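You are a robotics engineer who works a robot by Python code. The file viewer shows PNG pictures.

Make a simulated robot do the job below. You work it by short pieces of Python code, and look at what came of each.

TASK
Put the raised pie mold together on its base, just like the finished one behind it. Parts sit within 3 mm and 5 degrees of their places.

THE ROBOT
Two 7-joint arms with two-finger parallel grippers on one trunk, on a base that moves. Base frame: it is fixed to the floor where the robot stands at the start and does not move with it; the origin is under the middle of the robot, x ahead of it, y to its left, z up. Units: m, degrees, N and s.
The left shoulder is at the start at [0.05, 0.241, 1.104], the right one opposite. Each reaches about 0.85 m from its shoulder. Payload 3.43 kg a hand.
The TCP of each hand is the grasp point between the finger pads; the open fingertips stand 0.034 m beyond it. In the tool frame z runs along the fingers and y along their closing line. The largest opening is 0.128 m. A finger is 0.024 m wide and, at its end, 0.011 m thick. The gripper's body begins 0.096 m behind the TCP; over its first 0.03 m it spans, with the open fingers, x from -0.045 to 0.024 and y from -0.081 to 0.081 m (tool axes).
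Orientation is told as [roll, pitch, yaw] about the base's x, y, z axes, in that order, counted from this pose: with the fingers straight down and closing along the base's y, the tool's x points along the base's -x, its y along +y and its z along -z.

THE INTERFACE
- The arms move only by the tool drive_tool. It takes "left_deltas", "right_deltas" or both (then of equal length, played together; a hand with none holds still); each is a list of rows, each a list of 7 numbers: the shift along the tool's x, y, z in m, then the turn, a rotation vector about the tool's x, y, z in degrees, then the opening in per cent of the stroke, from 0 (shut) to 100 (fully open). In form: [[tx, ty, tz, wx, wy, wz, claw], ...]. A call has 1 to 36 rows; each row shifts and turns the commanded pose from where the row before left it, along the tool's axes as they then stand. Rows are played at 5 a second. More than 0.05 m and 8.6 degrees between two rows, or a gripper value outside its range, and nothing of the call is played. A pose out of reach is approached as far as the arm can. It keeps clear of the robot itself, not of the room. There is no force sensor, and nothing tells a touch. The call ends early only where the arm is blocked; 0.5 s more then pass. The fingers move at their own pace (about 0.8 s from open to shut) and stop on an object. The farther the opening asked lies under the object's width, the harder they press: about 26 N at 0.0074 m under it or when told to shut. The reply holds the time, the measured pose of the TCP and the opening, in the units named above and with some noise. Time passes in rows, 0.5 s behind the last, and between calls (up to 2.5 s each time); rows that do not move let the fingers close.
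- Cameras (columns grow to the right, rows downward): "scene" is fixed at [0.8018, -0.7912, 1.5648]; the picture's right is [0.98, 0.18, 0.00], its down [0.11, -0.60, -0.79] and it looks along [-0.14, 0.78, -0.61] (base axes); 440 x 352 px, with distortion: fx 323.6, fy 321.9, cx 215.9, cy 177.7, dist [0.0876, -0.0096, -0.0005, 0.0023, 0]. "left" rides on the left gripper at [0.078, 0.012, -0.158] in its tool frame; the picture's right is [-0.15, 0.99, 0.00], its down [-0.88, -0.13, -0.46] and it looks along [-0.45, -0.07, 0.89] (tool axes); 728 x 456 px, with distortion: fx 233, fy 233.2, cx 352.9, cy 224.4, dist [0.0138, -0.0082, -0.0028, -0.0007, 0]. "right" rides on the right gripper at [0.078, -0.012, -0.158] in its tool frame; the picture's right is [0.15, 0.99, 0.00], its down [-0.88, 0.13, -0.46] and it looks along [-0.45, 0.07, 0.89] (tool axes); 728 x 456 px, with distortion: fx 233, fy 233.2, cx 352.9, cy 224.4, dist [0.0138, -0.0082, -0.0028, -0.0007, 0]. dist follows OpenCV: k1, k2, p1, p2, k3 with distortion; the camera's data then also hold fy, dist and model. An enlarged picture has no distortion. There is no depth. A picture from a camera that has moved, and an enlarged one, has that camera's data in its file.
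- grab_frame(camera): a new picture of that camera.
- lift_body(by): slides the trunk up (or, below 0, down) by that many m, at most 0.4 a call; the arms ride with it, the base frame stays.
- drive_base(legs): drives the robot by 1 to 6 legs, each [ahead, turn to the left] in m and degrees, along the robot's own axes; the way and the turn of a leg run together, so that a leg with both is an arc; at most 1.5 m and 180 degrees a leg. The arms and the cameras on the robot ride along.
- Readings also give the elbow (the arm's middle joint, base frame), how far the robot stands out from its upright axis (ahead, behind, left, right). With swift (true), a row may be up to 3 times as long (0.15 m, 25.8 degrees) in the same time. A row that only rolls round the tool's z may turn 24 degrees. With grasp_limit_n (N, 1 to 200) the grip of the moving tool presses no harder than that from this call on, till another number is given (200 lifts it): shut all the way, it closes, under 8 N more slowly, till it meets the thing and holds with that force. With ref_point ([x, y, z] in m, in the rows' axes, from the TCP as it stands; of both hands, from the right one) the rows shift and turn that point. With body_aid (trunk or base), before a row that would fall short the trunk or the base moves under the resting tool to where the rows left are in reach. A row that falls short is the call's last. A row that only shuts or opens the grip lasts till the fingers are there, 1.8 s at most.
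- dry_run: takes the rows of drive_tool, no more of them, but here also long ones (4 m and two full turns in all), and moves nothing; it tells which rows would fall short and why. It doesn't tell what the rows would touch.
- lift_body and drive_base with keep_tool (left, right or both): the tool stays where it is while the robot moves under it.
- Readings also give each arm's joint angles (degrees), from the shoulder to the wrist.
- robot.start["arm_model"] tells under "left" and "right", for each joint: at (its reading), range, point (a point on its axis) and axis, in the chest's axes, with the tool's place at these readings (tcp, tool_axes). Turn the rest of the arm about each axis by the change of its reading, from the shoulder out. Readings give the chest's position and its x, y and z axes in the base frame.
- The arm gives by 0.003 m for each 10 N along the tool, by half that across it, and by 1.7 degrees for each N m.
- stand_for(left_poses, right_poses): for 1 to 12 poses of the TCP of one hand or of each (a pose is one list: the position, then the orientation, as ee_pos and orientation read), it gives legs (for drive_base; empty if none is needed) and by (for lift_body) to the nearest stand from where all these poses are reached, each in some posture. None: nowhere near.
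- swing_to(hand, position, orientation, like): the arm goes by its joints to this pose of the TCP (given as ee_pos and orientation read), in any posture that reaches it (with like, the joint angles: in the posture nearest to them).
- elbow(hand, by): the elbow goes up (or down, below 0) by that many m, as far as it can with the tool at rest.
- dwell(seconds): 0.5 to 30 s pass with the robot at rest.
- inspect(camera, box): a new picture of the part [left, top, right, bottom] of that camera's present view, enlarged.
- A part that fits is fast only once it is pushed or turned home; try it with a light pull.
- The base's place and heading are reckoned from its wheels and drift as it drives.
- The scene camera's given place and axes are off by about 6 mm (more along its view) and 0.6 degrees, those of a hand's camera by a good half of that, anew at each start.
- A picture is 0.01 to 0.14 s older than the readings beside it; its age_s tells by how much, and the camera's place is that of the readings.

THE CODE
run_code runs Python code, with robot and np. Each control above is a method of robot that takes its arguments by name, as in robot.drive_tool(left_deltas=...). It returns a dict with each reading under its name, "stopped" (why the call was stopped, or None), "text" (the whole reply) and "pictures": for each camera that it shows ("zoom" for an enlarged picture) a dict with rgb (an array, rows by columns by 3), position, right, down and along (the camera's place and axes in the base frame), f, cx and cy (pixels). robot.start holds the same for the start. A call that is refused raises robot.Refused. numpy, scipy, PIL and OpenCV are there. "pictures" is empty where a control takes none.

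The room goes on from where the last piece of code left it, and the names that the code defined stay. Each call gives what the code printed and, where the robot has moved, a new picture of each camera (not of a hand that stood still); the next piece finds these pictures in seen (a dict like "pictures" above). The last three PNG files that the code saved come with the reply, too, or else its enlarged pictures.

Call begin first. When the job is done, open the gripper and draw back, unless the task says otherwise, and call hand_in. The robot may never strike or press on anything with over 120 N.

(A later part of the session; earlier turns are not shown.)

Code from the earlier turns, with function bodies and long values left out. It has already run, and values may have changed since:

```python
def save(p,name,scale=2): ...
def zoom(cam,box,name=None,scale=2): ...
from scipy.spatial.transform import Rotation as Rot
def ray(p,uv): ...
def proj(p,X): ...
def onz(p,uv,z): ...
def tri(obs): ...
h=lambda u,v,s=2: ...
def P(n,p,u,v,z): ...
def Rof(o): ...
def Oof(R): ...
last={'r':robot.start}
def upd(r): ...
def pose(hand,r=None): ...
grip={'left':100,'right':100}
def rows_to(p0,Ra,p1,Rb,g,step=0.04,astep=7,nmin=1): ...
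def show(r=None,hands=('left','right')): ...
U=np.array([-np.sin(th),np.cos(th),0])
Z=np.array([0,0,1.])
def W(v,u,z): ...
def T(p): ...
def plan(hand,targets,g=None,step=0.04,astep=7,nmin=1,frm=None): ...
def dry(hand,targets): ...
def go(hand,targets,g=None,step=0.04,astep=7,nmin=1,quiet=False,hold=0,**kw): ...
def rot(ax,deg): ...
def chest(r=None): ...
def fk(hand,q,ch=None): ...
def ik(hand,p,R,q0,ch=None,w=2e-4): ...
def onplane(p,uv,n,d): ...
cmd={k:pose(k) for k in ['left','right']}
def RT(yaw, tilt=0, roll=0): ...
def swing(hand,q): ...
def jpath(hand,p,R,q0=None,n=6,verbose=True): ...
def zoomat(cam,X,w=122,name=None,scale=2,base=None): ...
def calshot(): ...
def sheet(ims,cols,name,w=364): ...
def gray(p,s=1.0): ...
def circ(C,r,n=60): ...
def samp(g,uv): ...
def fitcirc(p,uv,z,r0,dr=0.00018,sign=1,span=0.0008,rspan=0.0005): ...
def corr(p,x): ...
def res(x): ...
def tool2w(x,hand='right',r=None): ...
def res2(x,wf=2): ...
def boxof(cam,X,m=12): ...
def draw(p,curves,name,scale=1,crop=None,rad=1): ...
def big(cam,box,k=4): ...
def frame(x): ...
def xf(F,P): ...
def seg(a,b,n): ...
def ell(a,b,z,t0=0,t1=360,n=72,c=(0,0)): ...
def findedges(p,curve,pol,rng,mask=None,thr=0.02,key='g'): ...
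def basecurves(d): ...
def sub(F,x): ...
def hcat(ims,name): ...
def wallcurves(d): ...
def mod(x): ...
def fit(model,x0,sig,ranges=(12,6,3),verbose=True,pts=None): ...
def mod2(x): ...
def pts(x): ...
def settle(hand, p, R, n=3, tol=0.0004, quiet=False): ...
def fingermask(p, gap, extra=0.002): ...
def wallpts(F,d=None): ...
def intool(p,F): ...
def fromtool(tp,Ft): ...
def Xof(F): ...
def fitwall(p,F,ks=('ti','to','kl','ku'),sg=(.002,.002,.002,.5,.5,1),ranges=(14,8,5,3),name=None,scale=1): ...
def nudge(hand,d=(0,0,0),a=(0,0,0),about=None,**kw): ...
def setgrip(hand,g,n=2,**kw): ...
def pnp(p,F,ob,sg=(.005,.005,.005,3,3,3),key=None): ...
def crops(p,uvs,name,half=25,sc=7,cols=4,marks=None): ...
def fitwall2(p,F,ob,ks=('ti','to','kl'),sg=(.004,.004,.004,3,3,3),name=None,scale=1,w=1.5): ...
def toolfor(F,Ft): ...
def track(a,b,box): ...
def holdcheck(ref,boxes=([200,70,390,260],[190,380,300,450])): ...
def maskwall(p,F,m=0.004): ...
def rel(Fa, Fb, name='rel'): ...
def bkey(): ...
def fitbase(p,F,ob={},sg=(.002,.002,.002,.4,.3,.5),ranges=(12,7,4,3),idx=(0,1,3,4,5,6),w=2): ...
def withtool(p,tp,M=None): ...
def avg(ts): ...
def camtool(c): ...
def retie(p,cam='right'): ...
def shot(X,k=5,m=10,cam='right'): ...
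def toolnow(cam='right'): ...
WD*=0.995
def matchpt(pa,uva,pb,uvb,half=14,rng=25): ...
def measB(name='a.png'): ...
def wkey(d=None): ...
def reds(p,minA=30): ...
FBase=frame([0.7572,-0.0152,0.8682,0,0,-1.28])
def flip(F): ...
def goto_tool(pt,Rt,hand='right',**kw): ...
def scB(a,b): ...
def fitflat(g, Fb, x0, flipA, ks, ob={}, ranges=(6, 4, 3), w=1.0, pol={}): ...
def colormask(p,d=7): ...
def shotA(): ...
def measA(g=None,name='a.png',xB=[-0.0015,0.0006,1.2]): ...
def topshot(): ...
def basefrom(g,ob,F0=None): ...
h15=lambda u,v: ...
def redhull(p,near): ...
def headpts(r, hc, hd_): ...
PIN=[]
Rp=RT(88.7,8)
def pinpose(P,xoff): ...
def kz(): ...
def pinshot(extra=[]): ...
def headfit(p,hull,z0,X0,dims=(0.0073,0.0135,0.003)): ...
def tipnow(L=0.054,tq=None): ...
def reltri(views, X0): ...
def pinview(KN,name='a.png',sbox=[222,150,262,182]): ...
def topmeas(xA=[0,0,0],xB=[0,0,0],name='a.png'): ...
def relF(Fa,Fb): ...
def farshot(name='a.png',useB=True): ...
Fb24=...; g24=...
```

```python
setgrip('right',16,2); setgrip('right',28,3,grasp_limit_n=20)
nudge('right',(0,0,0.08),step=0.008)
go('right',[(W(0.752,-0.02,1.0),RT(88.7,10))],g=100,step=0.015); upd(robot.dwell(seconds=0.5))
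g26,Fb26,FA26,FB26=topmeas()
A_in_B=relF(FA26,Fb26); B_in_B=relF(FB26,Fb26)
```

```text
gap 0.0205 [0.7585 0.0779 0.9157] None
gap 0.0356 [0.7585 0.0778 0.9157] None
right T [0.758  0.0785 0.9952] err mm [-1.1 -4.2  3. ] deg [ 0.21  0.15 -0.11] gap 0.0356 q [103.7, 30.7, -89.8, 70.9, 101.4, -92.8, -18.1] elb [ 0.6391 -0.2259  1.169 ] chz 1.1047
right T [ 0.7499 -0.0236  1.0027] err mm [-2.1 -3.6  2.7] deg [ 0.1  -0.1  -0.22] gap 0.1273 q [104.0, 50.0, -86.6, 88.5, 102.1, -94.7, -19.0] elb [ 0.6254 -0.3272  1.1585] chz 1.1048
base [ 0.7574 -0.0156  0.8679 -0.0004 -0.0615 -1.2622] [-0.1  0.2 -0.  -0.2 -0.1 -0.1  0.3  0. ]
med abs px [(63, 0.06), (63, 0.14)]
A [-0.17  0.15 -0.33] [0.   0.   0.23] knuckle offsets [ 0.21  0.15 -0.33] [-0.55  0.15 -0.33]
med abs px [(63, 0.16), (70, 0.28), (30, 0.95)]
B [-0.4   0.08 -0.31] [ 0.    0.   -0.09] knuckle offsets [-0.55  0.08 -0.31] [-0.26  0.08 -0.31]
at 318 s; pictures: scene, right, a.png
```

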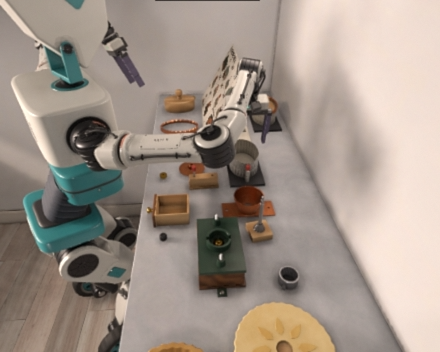

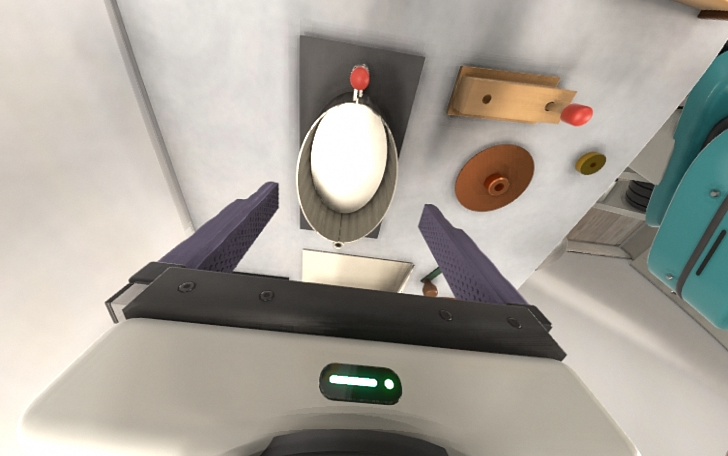

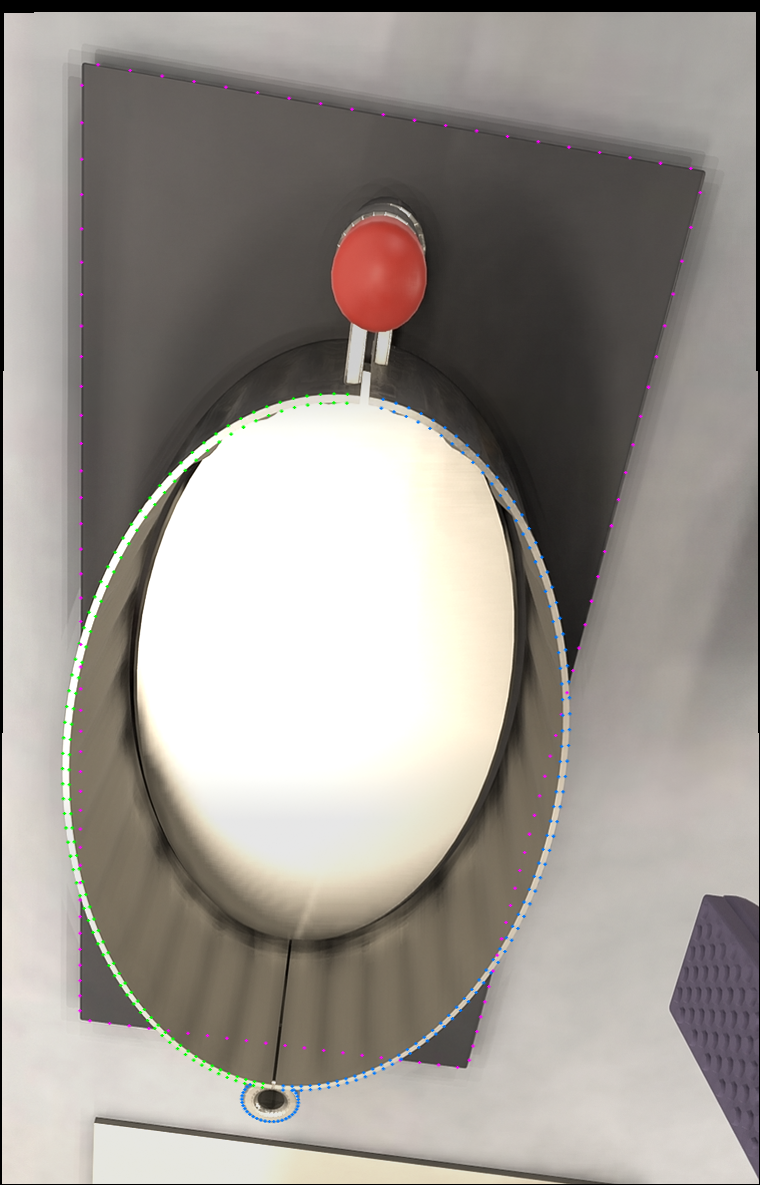

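```python
pg=pinpose(PIN[1],0.0005); print(T(pg))
t=[(W(0.66,-0.08,1.01),Rp),(pg+0.06*Z,Rp)]
r=dry('right',t+[(pg,Rp)])
if 'every row' in r['text']:
    go('right',t,g=24,step=0.012,astep=4,hold=2); upd(robot.dwell(seconds=0.5))
    goto_tool(pg+0.02*Z,Rp,step=0.008); upd(robot.dwell(seconds=0.5))
    goto_tool(pg,Rp,step=0.005); upd(robot.dwell(seconds=0.5))
    gpre=shot([W(PIN[1][0]+a,PIN[1][1]+b,z_) for a in (-.02,.02) for b in (-.012,.012) for z_ in (0.895,0.945)],k=6)
    tp=gpre['tool']
    hull=redhull(gpre,proj(gpre,W(*PIN[1][:2],0.932))); hb=headfit(gpre,hull,0.9257,PIN[1][:2]); print(T(hb))
    hbT=tp[1].T@(hb-tp[0]); axT=tp[1].T@(-Z); print(hbT,axT)
    draw(gpre,[hb+headpts(0.0073,0.0135,0.003)[:96],tp[0]+seg([0.012,0,0.034],[0.012,0,-0.03],10)@tp[1].T],'a.png',1.5);
```

```text
[ 0.5777 -0.107   0.9385]
every row is in reach
right T [ 0.5762 -0.1118  1.0001] err mm [-1.5 -4.8  1.6] deg [ 0.19 -0.3  -0.24] gap 0.0308 q [112.0, 71.6, -83.6, 131.2, 113.2, -97.3, 3.7] elb [ 0.5661 -0.4325  1.1475] chz 1.1014
right T [ 0.577  -0.1065  0.9604] err mm [-2.2 -4.3  4.4] deg [ 0.21 -0.36 -0.38] gap 0.0308 q [106.5, 72.4, -86.4, 134.1, 106.7, -92.2, 3.8] elb [ 0.5695 -0.434   1.1351] chz 1.1014
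time: 323.8
left_ee_pos: [0.2609, 0.4143, 1.0782]
left_orientation: [-15.0, -19.7, 43.7]
left_finger_gap: 0.128
left_joint angles: [-60.1, 105.1, 102.5, 129.1, -65.2, 92.8, -122.0]
left_elbow: [-0.0934, 0.4772, 1.1556]
right_ee_pos: [0.5851, 0.0434, 0.9604]
right_orientation: [-0.2, -8.1, 103.2]
right_finger_gap: 0.0308
right_joint angles: [106.5, 72.4, -86.4, 134.1, 106.7, -92.2, 3.8]
right_elbow: [0.661, -0.2753, 1.1351]
right joints allow a turn about the tool's z of: [170.0, -170.0]
trunk travel left (down, up): [-0.275, 0.126]
robot x, y, heading: [0.1799, -0.0016, 44.0]
stands out: [0.384, 0.28, 0.599, 0.591]
chest position: [0.18, -0.0011, 1.1014]
chest axes: [[0.7221, 0.6918, 0.0], [-0.6918, 0.7221, 0.0], [0.0, 0.0, 1.0]]
right T [ 0.578  -0.1057  0.9373] err mm [-1.7 -3.2  3.5] deg [-0.21  0.52 -0.47] gap 0.0308 q [103.3, 72.7, -88.1, 134.9, 103.1, -89.8, 3.6] elb [ 0.5707 -0.4355  1.1292] chz 1.1014
[ 0.5761 -0.107   0.9257]
[0.0027 0.001  0.0116] [ 0.1339 -0.0083  0.991 ]
at 326 s; pictures: scene, right, a.png
```

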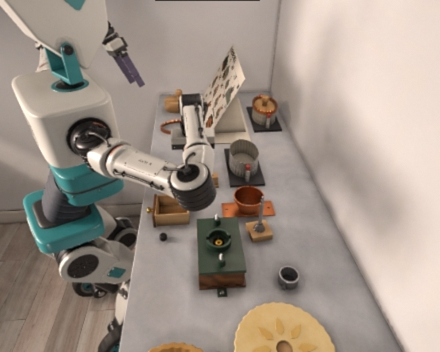

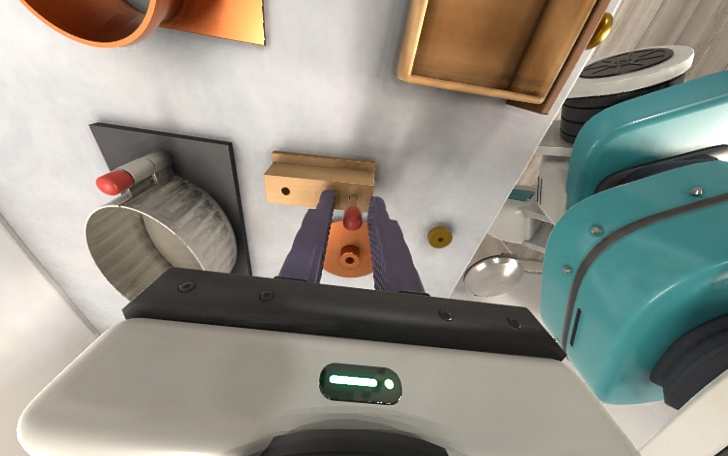

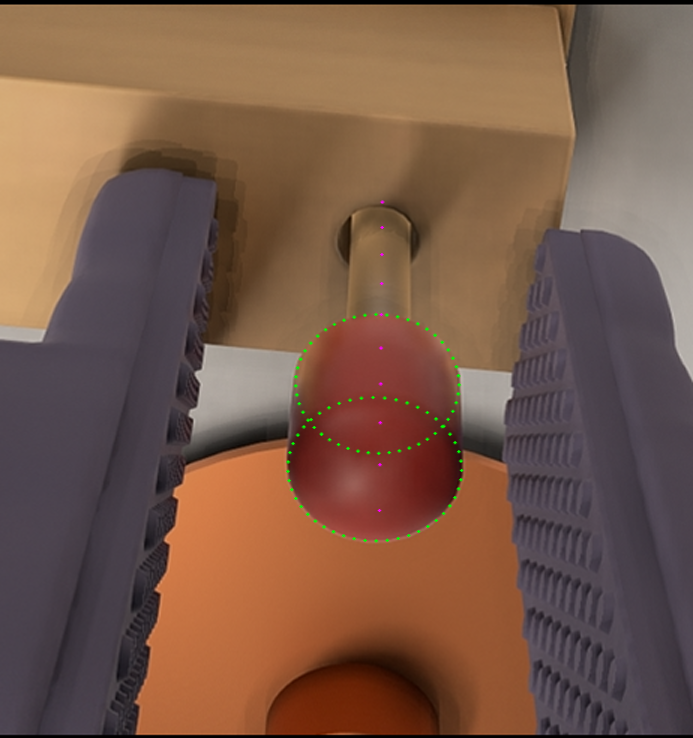

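```python
nudge('right',(-0.0008,0,0.002),step=0.001); upd(robot.dwell(seconds=0.5))
gpre=shot([W(PIN[1][0]+a,PIN[1][1]+b,z_) for a in (-.02,.02) for b in (-.012,.012) for z_ in (0.895,0.945)],k=6)
tp=gpre['tool']
hull=redhull(gpre,proj(gpre,W(*PIN[1][:2],0.932))); hb=headfit(gpre,hull,0.9257,PIN[1][:2]); print(T(hb))
hbT=tp[1].T@(hb-tp[0]); axT=tp[1].T@(-Z); print(hbT,axT)
setgrip('right',15,2); setgrip('right',0,4,grasp_limit_n=20)
k0=kz()
nudge('right',(0,0,0.012),step=0.003); upd(robot.dwell(seconds=1.0)); k1=kz()
nudge('right',(0.001,0,0.055),step=0.004); upd(robot.dwell(seconds=1.5)); k2=kz()
print(last['r']['right_finger_gap'])
sheet([k['rgb'] for k in (k0,k1,k2)],3,'a.png',485)
gp=pinshot(); tq=gp['tool']
draw(gp,[[tq[0]+tq[1]@(hbT+L*axT) for L in (0,0.02,0.04,0.055)]],'b.png',2,rad=2);
```

```text
right T [ 0.5764 -0.1055  0.9402] err mm [-2.5 -3.   4.4] deg [-0.32  0.32 -0.3 ] gap 0.0308 q [103.5, 72.7, -87.8, 134.9, 103.6, -90.1, 3.6] elb [ 0.5707 -0.4355  1.1292] chz 1.1014
[ 0.5762 -0.1068  0.9257]
[0.0027 0.0009 0.0142] [ 0.1339 -0.0075  0.991 ]
gap 0.0191 [ 0.5766 -0.1065  0.9396] None
gap 0.0134 [ 0.5767 -0.1064  0.9395] None
right T [ 0.5769 -0.1063  0.95  ] err mm [-2.  -3.8  2.2] deg [ 0.18  0.21 -0.01] gap 0.0134 q [104.7, 72.9, -87.9, 134.7, 104.3, -90.3, 3.0] elb [ 0.5688 -0.4354  1.1342] chz 1.1076
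right T [ 0.5775 -0.1068  1.0066] err mm [-2.4 -4.3  3.8] deg [ 0.18  0.11 -0.02] gap 0.0134 q [110.2, 70.5, -82.0, 130.3, 112.9, -97.5, 3.6] elb [ 0.5728 -0.4258  1.1504] chz 1.1076
time: 335.4
left_ee_pos: [0.2609, 0.4144, 1.0781]
left_orientation: [-15.0, -19.7, 43.7]
left_finger_gap: 0.128
left_joint angles: [-60.3, 104.6, 101.8, 129.8, -65.7, 92.1, -122.1]
left_elbow: [-0.0959, 0.4782, 1.1574]
right_ee_pos: [0.5857, 0.0432, 1.0066]
right_orientation: [0.2, -8.1, 103.6]
right_finger_gap: 0.0134
right_joint angles: [110.2, 70.5, -82.0, 130.3, 112.9, -97.5, 3.6]
right_elbow: [0.6621, -0.2665, 1.1504]
right joints allow a turn about the tool's z of: [170.0, -180.0]
trunk travel left (down, up): [-0.275, 0.126]
robot x, y, heading: [0.1799, -0.0016, 44.0]
stands out: [0.386, 0.28, 0.6, 0.589]
chest position: [0.1797, -0.0015, 1.1076]
chest axes: [[0.7221, 0.6918, -0.0001], [-0.6918, 0.7221, -0.0001], [0.0, 0.0001, 1.0]]
0.0134
at 337 s; pictures: scene, right, a.png, b.png
```

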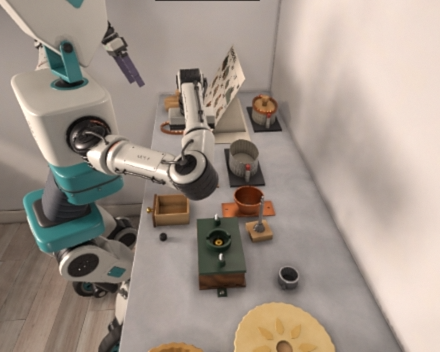

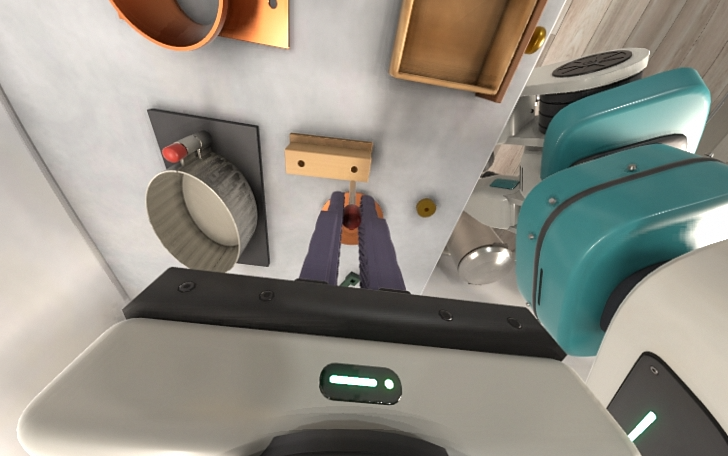

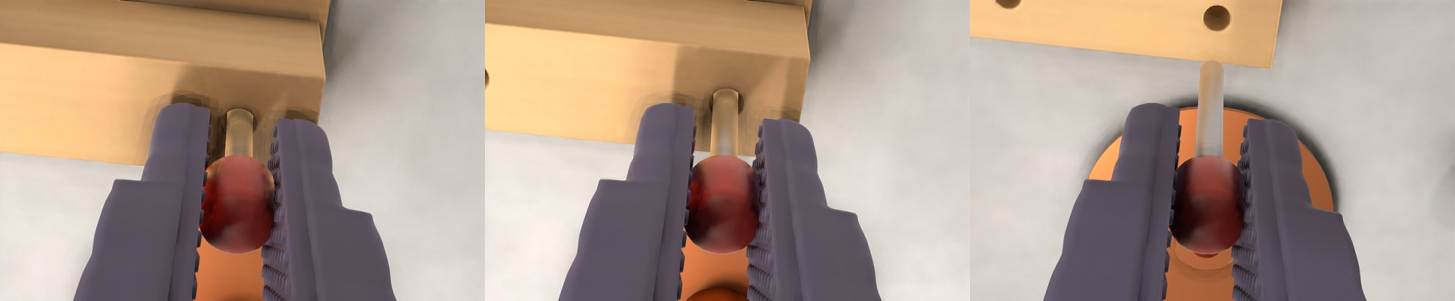

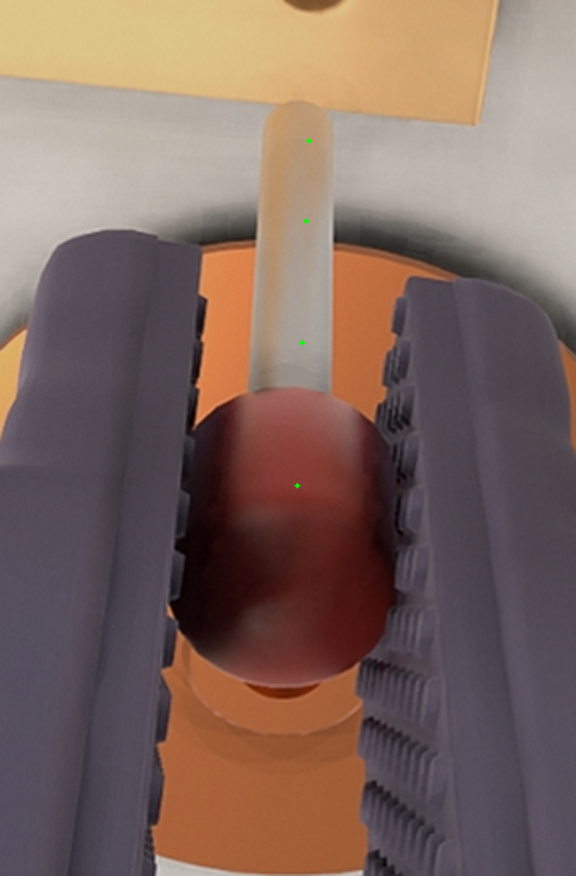

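```python
hbT[1]=0.0002
d_=tq[1].T@ray(gp,h(298,135)); c_=tq[1].T@(gp['position']-tq[0])
ts=np.linspace(0.2,0.3,2001); P_=c_+ts[:,None]*d_; i=np.argmin(np.abs(np.linalg.norm(P_-hbT,axis=1)-0.055)+(P_[:,2]<0.04)); axT=(P_[i]-hbT)/0.055; print(axT)
KF=xf(FBase,[-0.0003,WD[4]+0.0001,WD[7]]); print(T(KF))
Rn=Rot.align_vectors([-Z],[Rp@axT])[0].as_matrix()@Rp
pt=KF-Rn@(hbT+0.055*axT); print(T(pt))
nudge('right',(0,0,0.018),step=0.006)
t=[(W(0.66,-0.04,1.022),Rp),(pt+0.036*Z-0.01*U,Rn)]
r=dry('right',t)
if 'every row' in r['text']:
    go('right',t,step=0.008); upd(robot.dwell(seconds=0.5))
    goto_tool(pt+0.015*Z,Rn,step=0.004); upd(robot.dwell(seconds=0.5))
    print('head slip',track(k2,kz(),[300,230,410,390]))
    gp3,sp3=pinview(KF,sbox=[220,122,260,154])
```

```text
[ 0.14   -0.0128  0.9903]
[0.759  0.0799 0.9162]
[0.7594 0.0806 0.9857]
right T [ 0.5786 -0.1077  1.0242] err mm [-1.3 -5.2  3.4] deg [0.28 0.11 0.08] gap 0.0134 q [111.8, 69.5, -80.4, 128.4, 115.2, -99.9, 3.7] elb [ 0.5725 -0.425   1.156 ] chz 1.1076
time: 337.8
left_ee_pos: [0.2609, 0.4143, 1.0782]
left_orientation: [-15.0, -19.7, 43.7]
left_finger_gap: 0.128
left_joint angles: [-60.3, 104.6, 101.8, 129.8, -65.7, 92.1, -122.1]
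left_elbow: [-0.0959, 0.4782, 1.1574]
right_ee_pos: [0.587, 0.0427, 1.0242]
right_orientation: [0.2, -8.2, 103.7]
right_finger_gap: 0.0134
right_joint angles: [111.8, 69.5, -80.4, 128.4, 115.2, -99.9, 3.7]
right_elbow: [0.6616, -0.2658, 1.156]
right joints allow a turn about the tool's z of: [170.0, -180.0]
trunk travel left (down, up): [-0.275, 0.126]
robot x, y, heading: [0.1799, -0.0016, 44.0]
stands out: [0.386, 0.28, 0.6, 0.588]
chest position: [0.1797, -0.0016, 1.1076]
chest axes: [[0.7221, 0.6918, 0.0], [-0.6918, 0.7221, 0.0001], [0.0, -0.0001, 1.0]]
every row is in reach
right T [0.7581 0.0654 1.0225] err mm [-1.3 -5.2  0.8] deg [-0.25 -0.14 -0.12] gap 0.0134 q [106.2, 30.9, -88.2, 68.8, 102.8, -97.2, -19.5] elb [ 0.6352 -0.2289  1.1778] chz 1.1015
right T [0.7619 0.0803 1.0018] err mm [ 1.3 -5.8  3. ] deg [-0.12 -0.05 -0.24] gap 0.0134 q [103.8, 29.0, -88.4, 67.2, 101.7, -95.0, -19.7] elb [ 0.6412 -0.2151  1.1718] chz 1.1015
time: 347.0
left_ee_pos: [0.261, 0.4143, 1.0782]
left_orientation: [-15.0, -19.7, 43.7]
left_finger_gap: 0.128
left_joint angles: [-59.9, 105.0, 102.1, 129.2, -65.3, 92.6, -122.1]
left_elbow: [-0.0941, 0.4793, 1.1587]
right_ee_pos: [0.7166, 0.271, 1.0018]
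right_orientation: [0.8, -8.1, 103.2]
right_finger_gap: 0.0134
right_joint angles: [103.8, 29.0, -88.4, 67.2, 101.7, -95.0, -19.7]
right_elbow: [0.6748, -0.0454, 1.1718]
right joints allow a turn about the tool's z of: [190.0, -150.0]
trunk travel left (down, up): [-0.275, 0.126]
robot x, y, heading: [0.1799, -0.0016, 44.0]
stands out: [0.638, 0.28, 0.599, 0.437]
chest position: [0.1797, -0.0004, 1.1015]
chest axes: [[0.7221, 0.6918, 0.0], [-0.6918, 0.7221, 0.0001], [0.0001, 0.0, 1.0]]
head slip (array([-0.1,  0.1]), 0.78)
crop origin 77 39 model [ 1.0909  0.2266 17.0575]
at 347 s; pictures: scene, right, a.png
```

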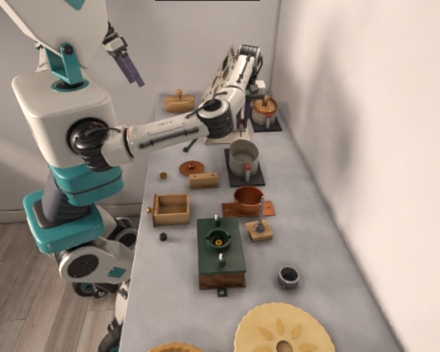

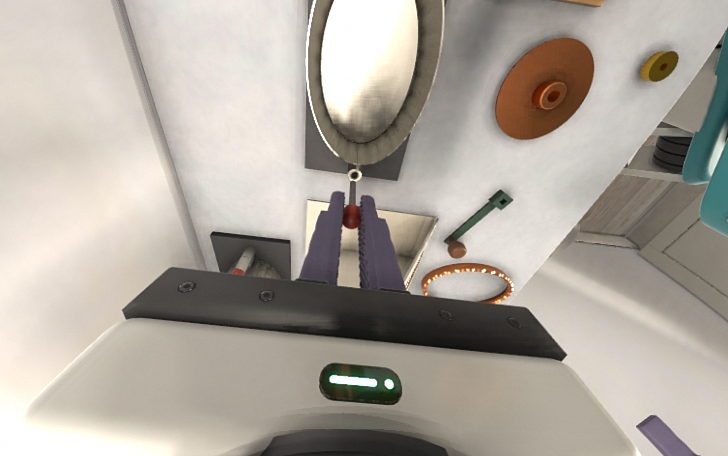

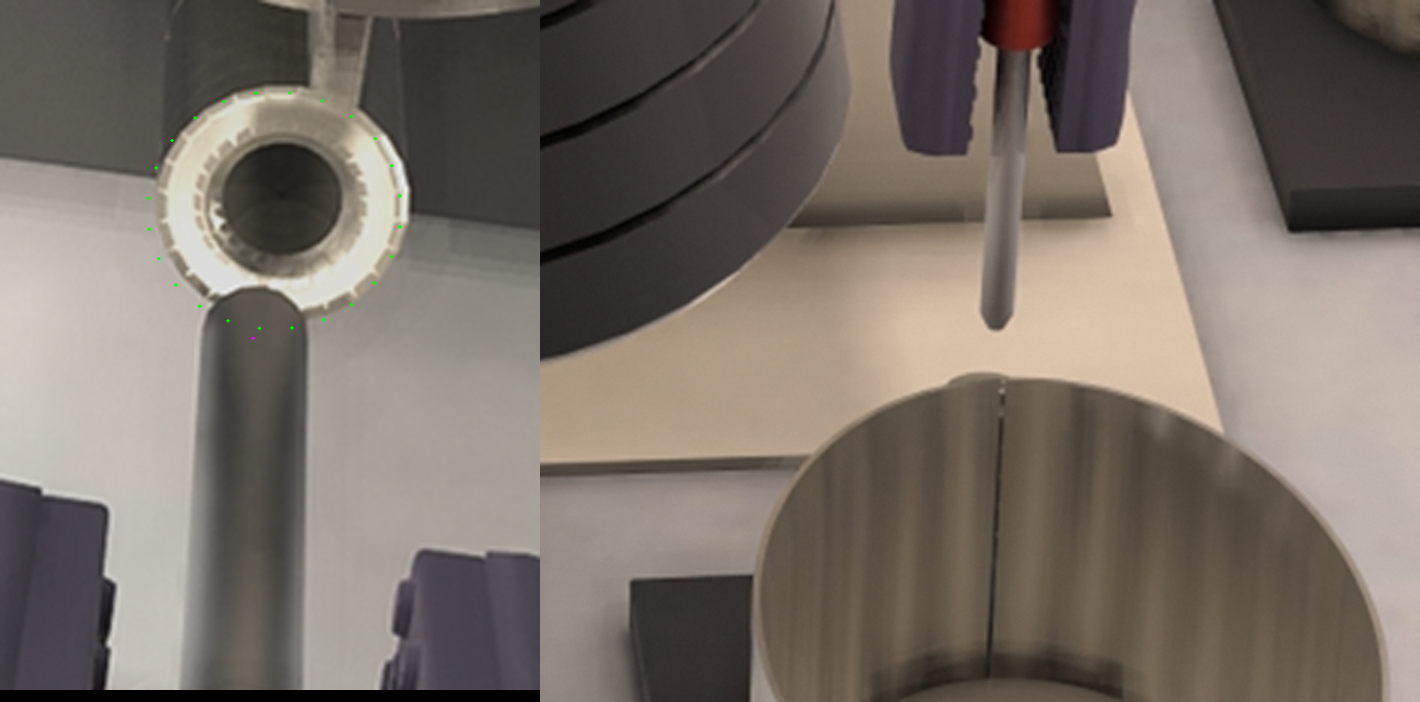

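```python
def go(hand,targets,g=None,step=0.04,astep=7,nmin=1,quiet=False,hold=0,**kw):
    if g is not None: grip[hand]=g
    rows=plan(hand,targets,None,step,astep,nmin)+[[0,0,0,0,0,0,grip[hand]]]*hold
    for i in range(0,len(rows),36):
        r=upd(robot.drive_tool(**{hand+'_deltas':rows[i:i+36]},**kw))
        if r['stopped']:
            print('STOPPED',r['text']); cmd[hand]=pose(hand); raise RuntimeError('stopped')
    cmd[hand]=(np.array(targets[-1][0],float),targets[-1][1])
    p,R=pose(hand)
    e=p-cmd[hand][0]; ea=np.degrees(Rot.from_matrix(R@cmd[hand][1].T).as_rotvec())
    if not quiet: print(hand,'T',T(p),'err mm',np.round(T(e)*1000,1),'deg',np.round(T(ea),2),'gap',r[hand+'_finger_gap'],'q',r[hand+'_joint angles'],'elb',T(r[hand+'_elbow']),'chz',r['chest position'][2])
    if np.linalg.norm(e)>0.012: print(r['text'])
    return r
nudge('right',(-0.0015,-0.0005,-0.0115),step=0.0015); upd(robot.dwell(seconds=0.5))
gp3,sp3=pinview(KF,sbox=[220,122,260,154])
```

```text
right T [0.7574 0.0802 0.9911] err mm [-1.7 -5.3  3.8] deg [-0.12  0.05 -0.33] gap 0.0134 q [103.4, 29.9, -90.0, 69.2, 102.1, -93.0, -18.9] elb [ 0.6369 -0.2234  1.1704] chz 1.1035
crop origin 48 33 model [-1.816  -0.4739  5.0671]
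at 350 s; pictures: scene, right, a.png
```

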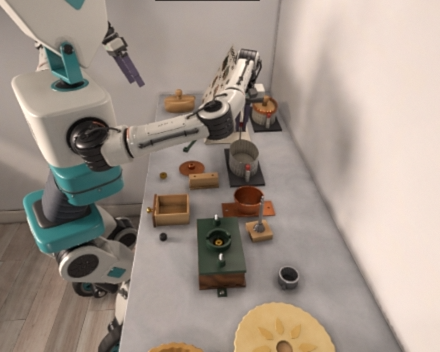

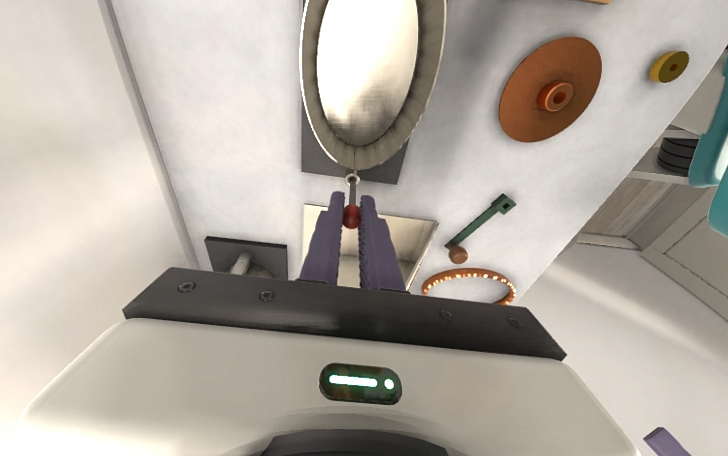

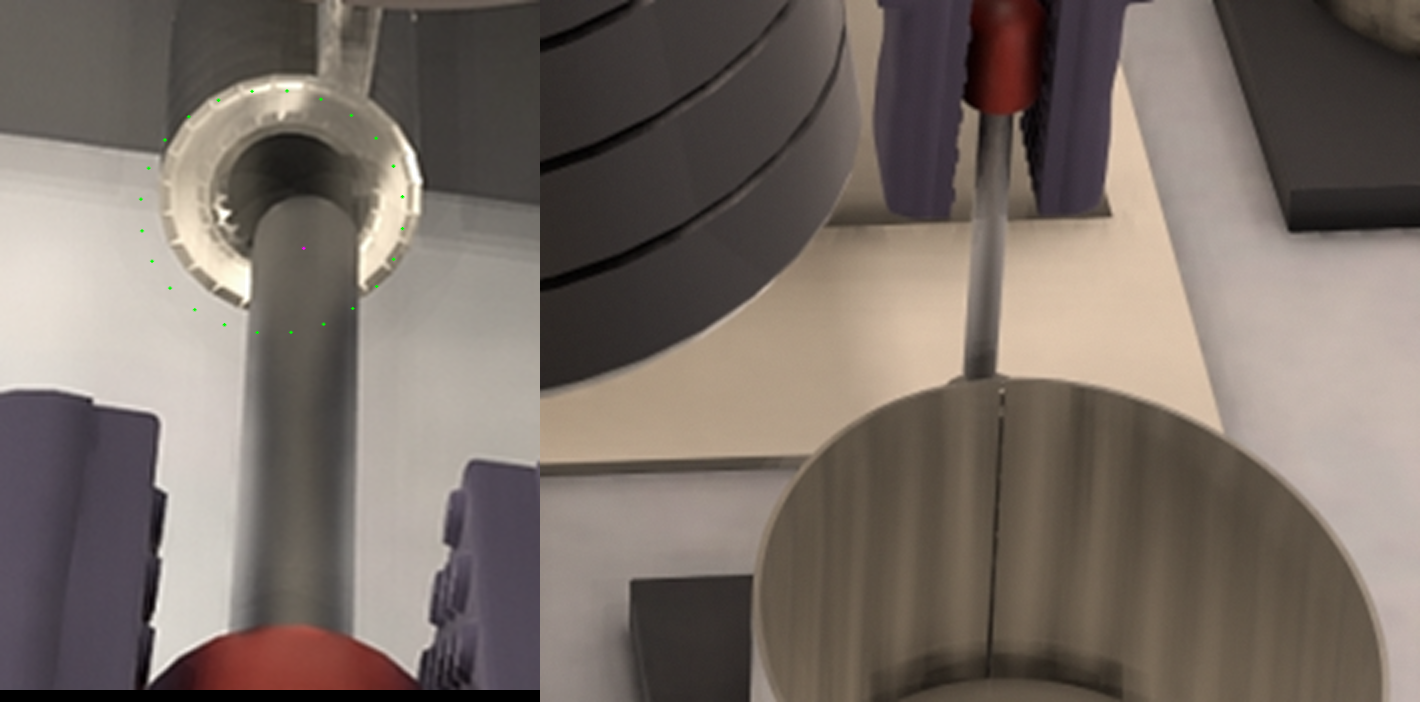

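```python
hbox=[300,230,410,390]; k2=kz()
nudge('right',(0.0006,-0.0004,-0.002),step=0.001)
nudge('right',(0,0,-0.008),step=0.001); upd(robot.dwell(seconds=0.5))
print('head slip',track(k2,kz(),hbox))
gp3,sp3=pinview(KF,sbox=[220,122,260,154])
```

```text
right T [0.7581 0.0807 0.9886] err mm [-1.7 -4.5  3.3] deg [-0.22  0.15 -0.31] gap 0.0134 q [103.2, 30.0, -90.0, 69.3, 102.0, -92.8, -19.0] elb [ 0.6361 -0.2213  1.1654] chz 1.1035
right T [0.7586 0.0797 0.9816] err mm [-1.2 -5.4  4.3] deg [-0.12  0.14 -0.31] gap 0.0134 q [102.4, 30.4, -90.0, 70.2, 101.5, -92.0, -18.6] elb [ 0.6409 -0.2244  1.1637] chz 1.1034
head slip (array([ 0., -0.]), 1.0)
crop origin 55 39 model [-1.4597 -0.4009 -4.0765]
at 353 s; pictures: scene, right, a.png
```

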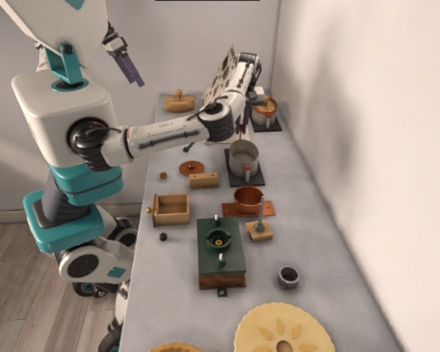

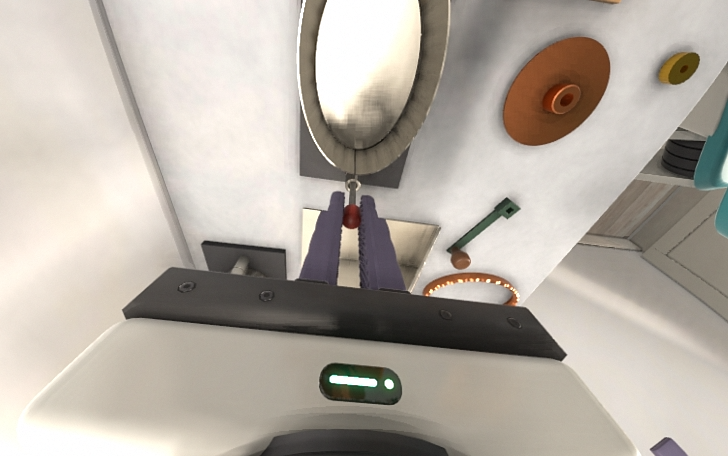

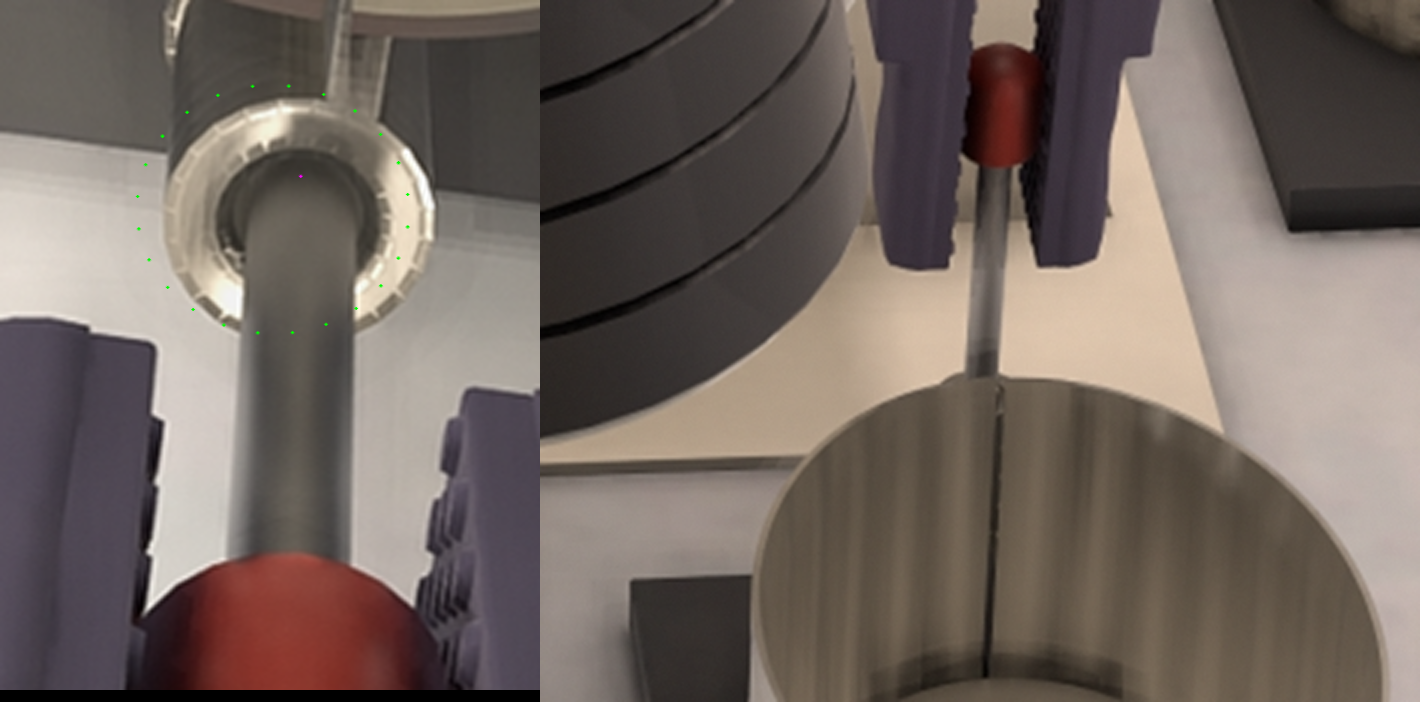

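```python
print(T(pose('right')[0]), grip)
nudge('right',(+0.0007,-0.0003,-0.013),step=0.001)
print(track(k2,kz(),hbox))
pinview(KF,sbox=[220,122,260,154])
```

```text
[0.7585 0.0797 0.9817] {'left': 100, 'right': 0}
right T [0.7597 0.0778 0.9683] err mm [-0.7 -7.1  4. ] deg [-0.22  0.15 -0.31] gap 0.0134 q [101.1, 30.9, -90.2, 71.0, 100.7, -90.8, -18.6] elb [ 0.6385 -0.2259  1.1546] chz 1.1035
(array([ 0., -0.]), 0.99)
crop origin 61 66 model [ -0.0445  -2.6967 -17.4673]
at 356 s; pictures: scene, right, a.png
```

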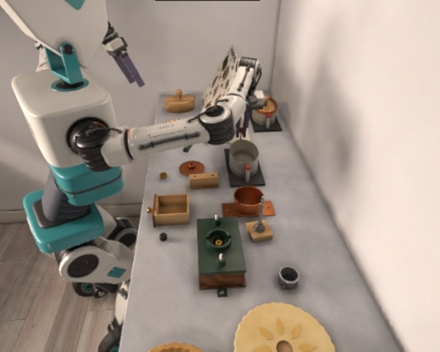

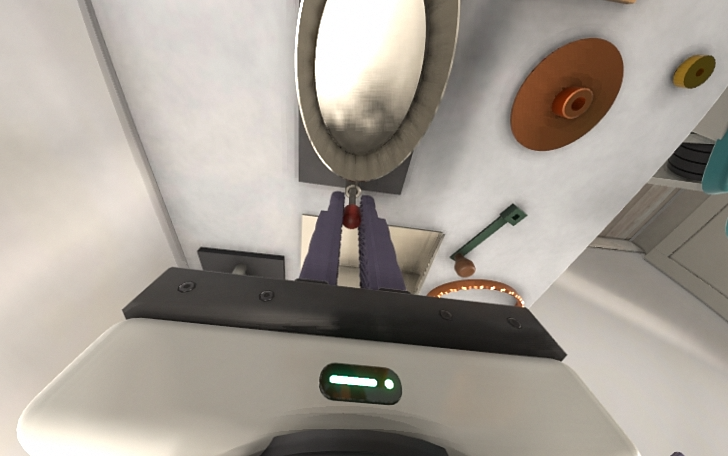

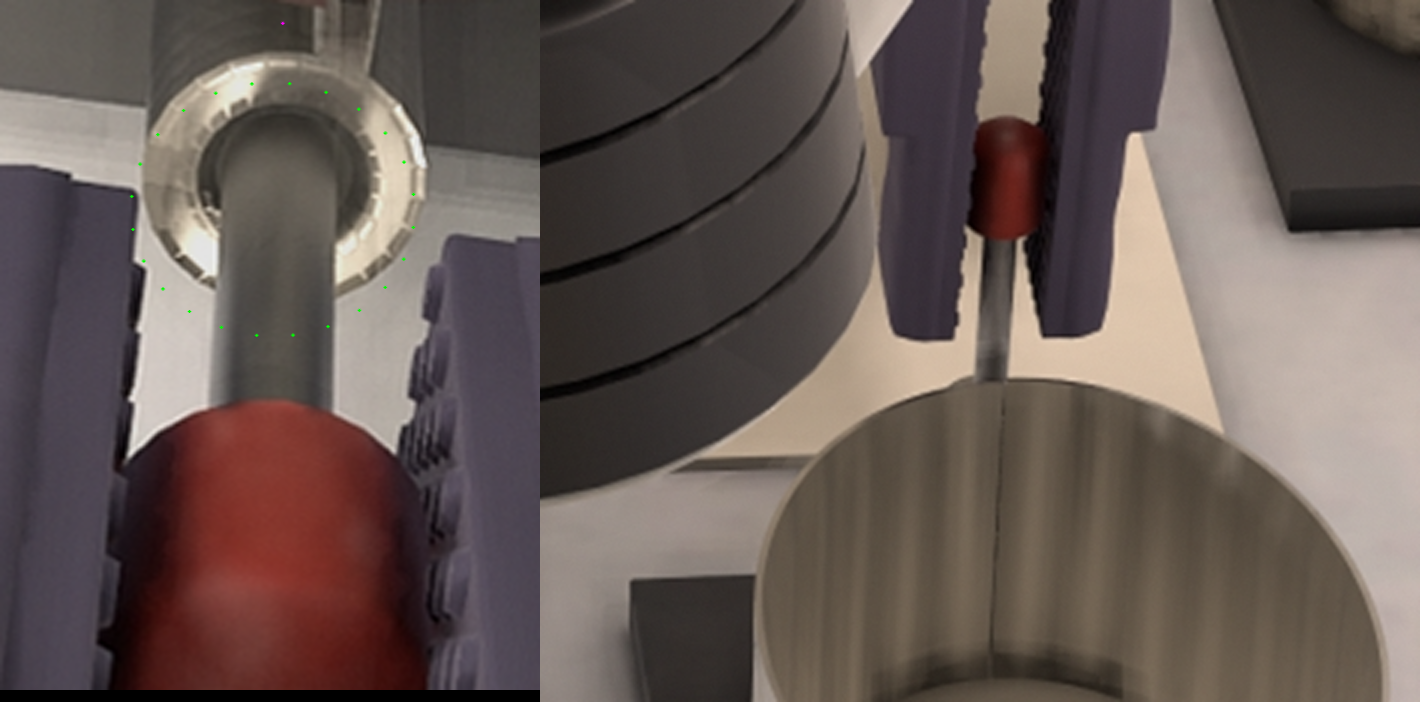

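```python
print(T(toolnow('right')[0]))
nudge('right',(0,0.0005,-0.006),step=0.001)
print(track(k2,kz(),hbox))
pinview(KF,sbox=[220,122,260,154])
print(T(toolnow('right')[0]))
```

```text
[0.7596 0.0779 0.9682]
right T [0.7589 0.0793 0.9627] err mm [-1.6 -6.   4.4] deg [-0.12  0.05 -0.23] gap 0.0134 q [100.5, 30.9, -90.3, 71.3, 100.3, -90.3, -18.4] elb [ 0.6406 -0.2282  1.1533] chz 1.1035
(array([ 0., -0.]), 0.99)
crop origin 54 76 model [ -0.239   -1.319  -23.5257]
[0.7594 0.0792 0.9622]
at 358 s; pictures: scene, right, a.png
```

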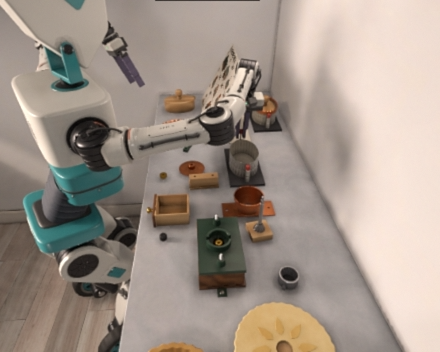

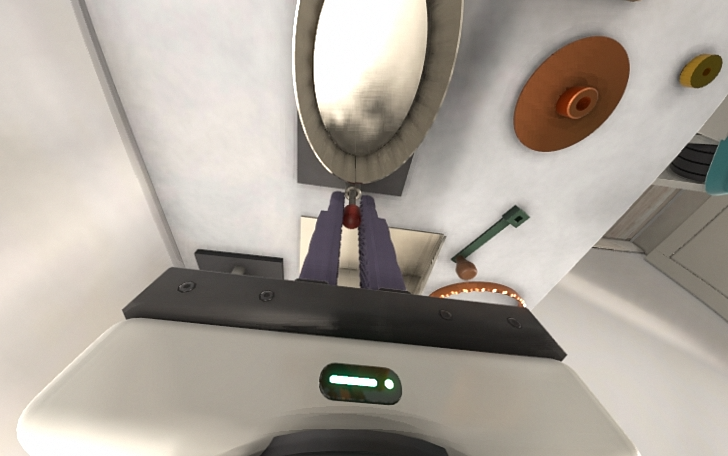

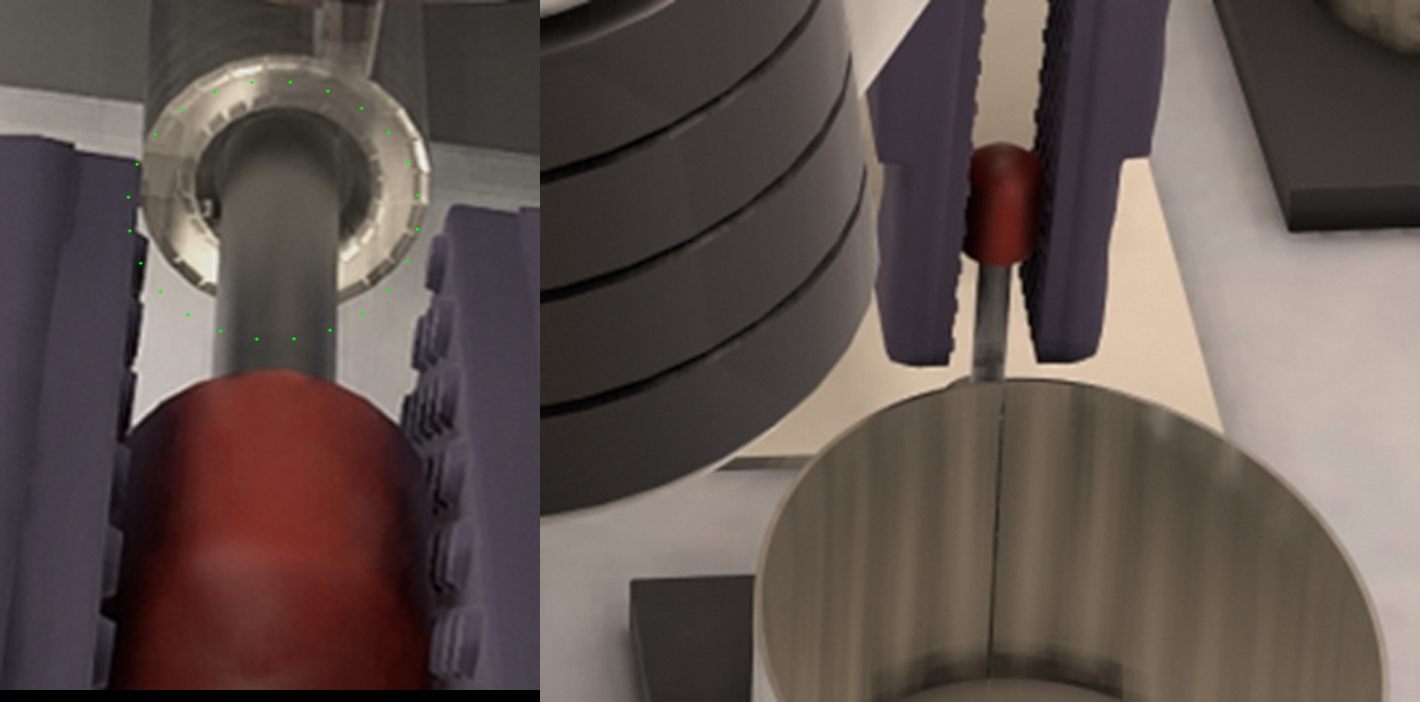

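```python
nudge('right',(0,0.0,-0.005),step=0.001)
tr=track(k2,kz(),hbox); print(tr)
print(T(toolnow('right')[0]))
if np.abs(tr[0]).max()<3:
    setgrip('right',17,3)
pinview(KF,sbox=[220,122,260,154])
```

```text
right T [0.7602 0.0798 0.9589] err mm [-0.2 -5.5  5.6] deg [-0.12  0.05 -0.23] gap 0.0134 q [100.0, 31.0, -90.3, 71.4, 100.0, -89.9, -18.5] elb [ 0.6428 -0.226   1.1513] chz 1.1034
(array([-0., -0.]), 0.99)
[0.7602 0.0803 0.9581]
gap 0.0217 [0.7602 0.0798 0.9588] None
crop origin 66 83 model [  0.6316  -0.2167 -27.5995]
at 360 s; pictures: scene, right, a.png
```

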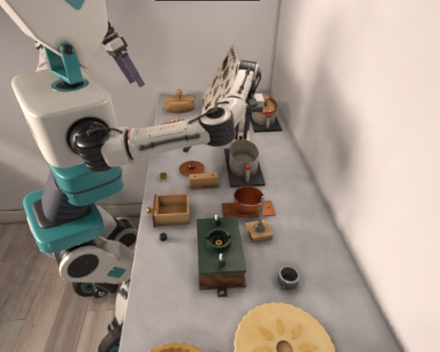

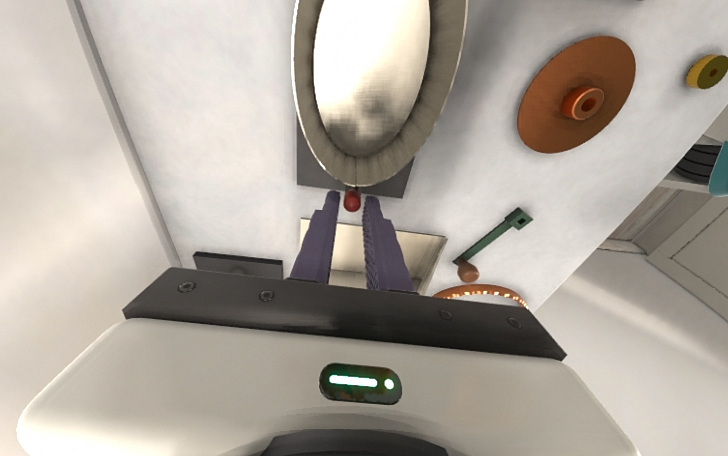

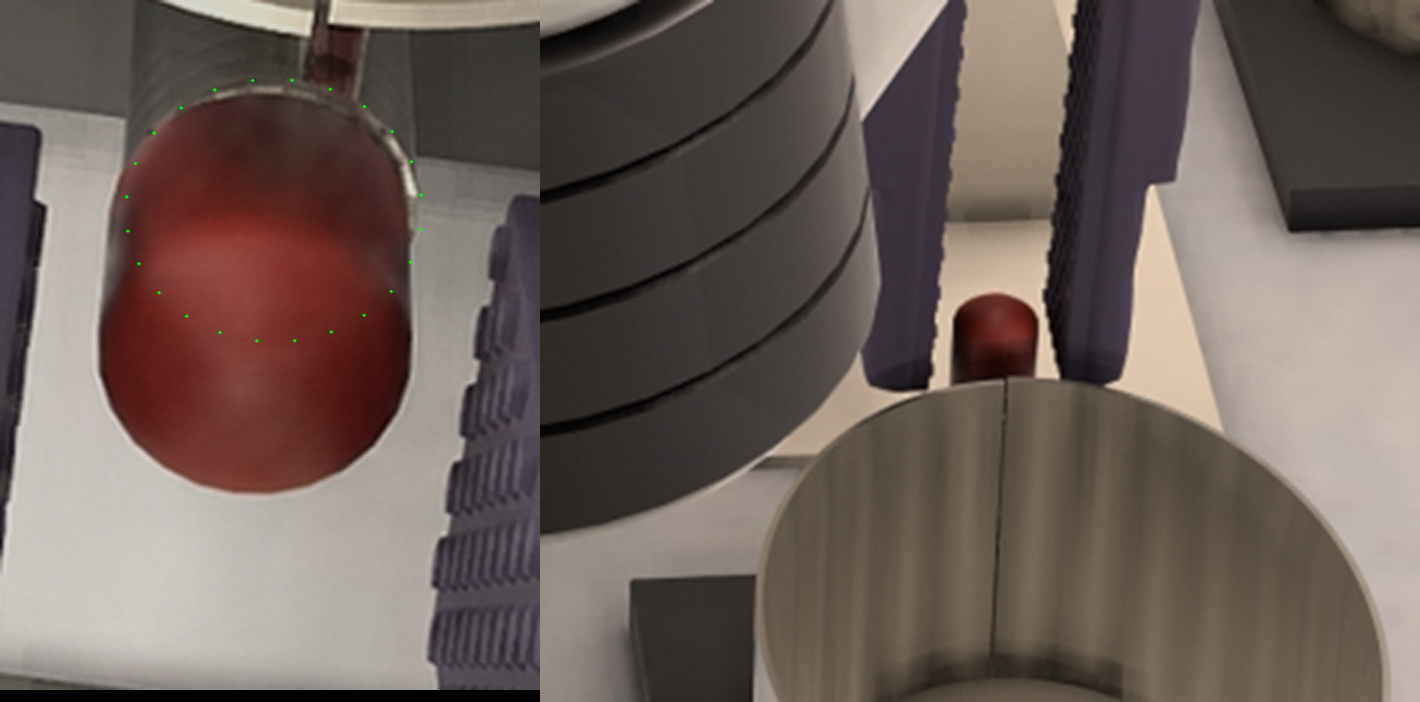

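```python
nudge('right',(0,0,0.048),step=0.008)
go('right',[(W(0.752,-0.02,1.01),RT(88.7,10))],g=100,step=0.02)
zoom('scene',[215,130,275,190],'a.png')
```

```text
right T [0.759  0.0782 1.0041] err mm [-1.5 -7.2  2.8] deg [-0.12  0.05 -0.23] gap 0.0217 q [103.7, 29.7, -87.9, 68.5, 101.5, -95.1, -19.0] elb [ 0.6366 -0.2201  1.1711] chz 1.1034
right T [ 0.75   -0.0253  1.0126] err mm [-2.  -5.3  2.6] deg [-0.1  0.  -0.1] gap 0.1279 q [106.8, 49.6, -88.1, 87.2, 103.9, -95.7, -19.7] elb [ 0.6243 -0.3246  1.1651] chz 1.101
at 364 s; pictures: scene, right, a.png
```

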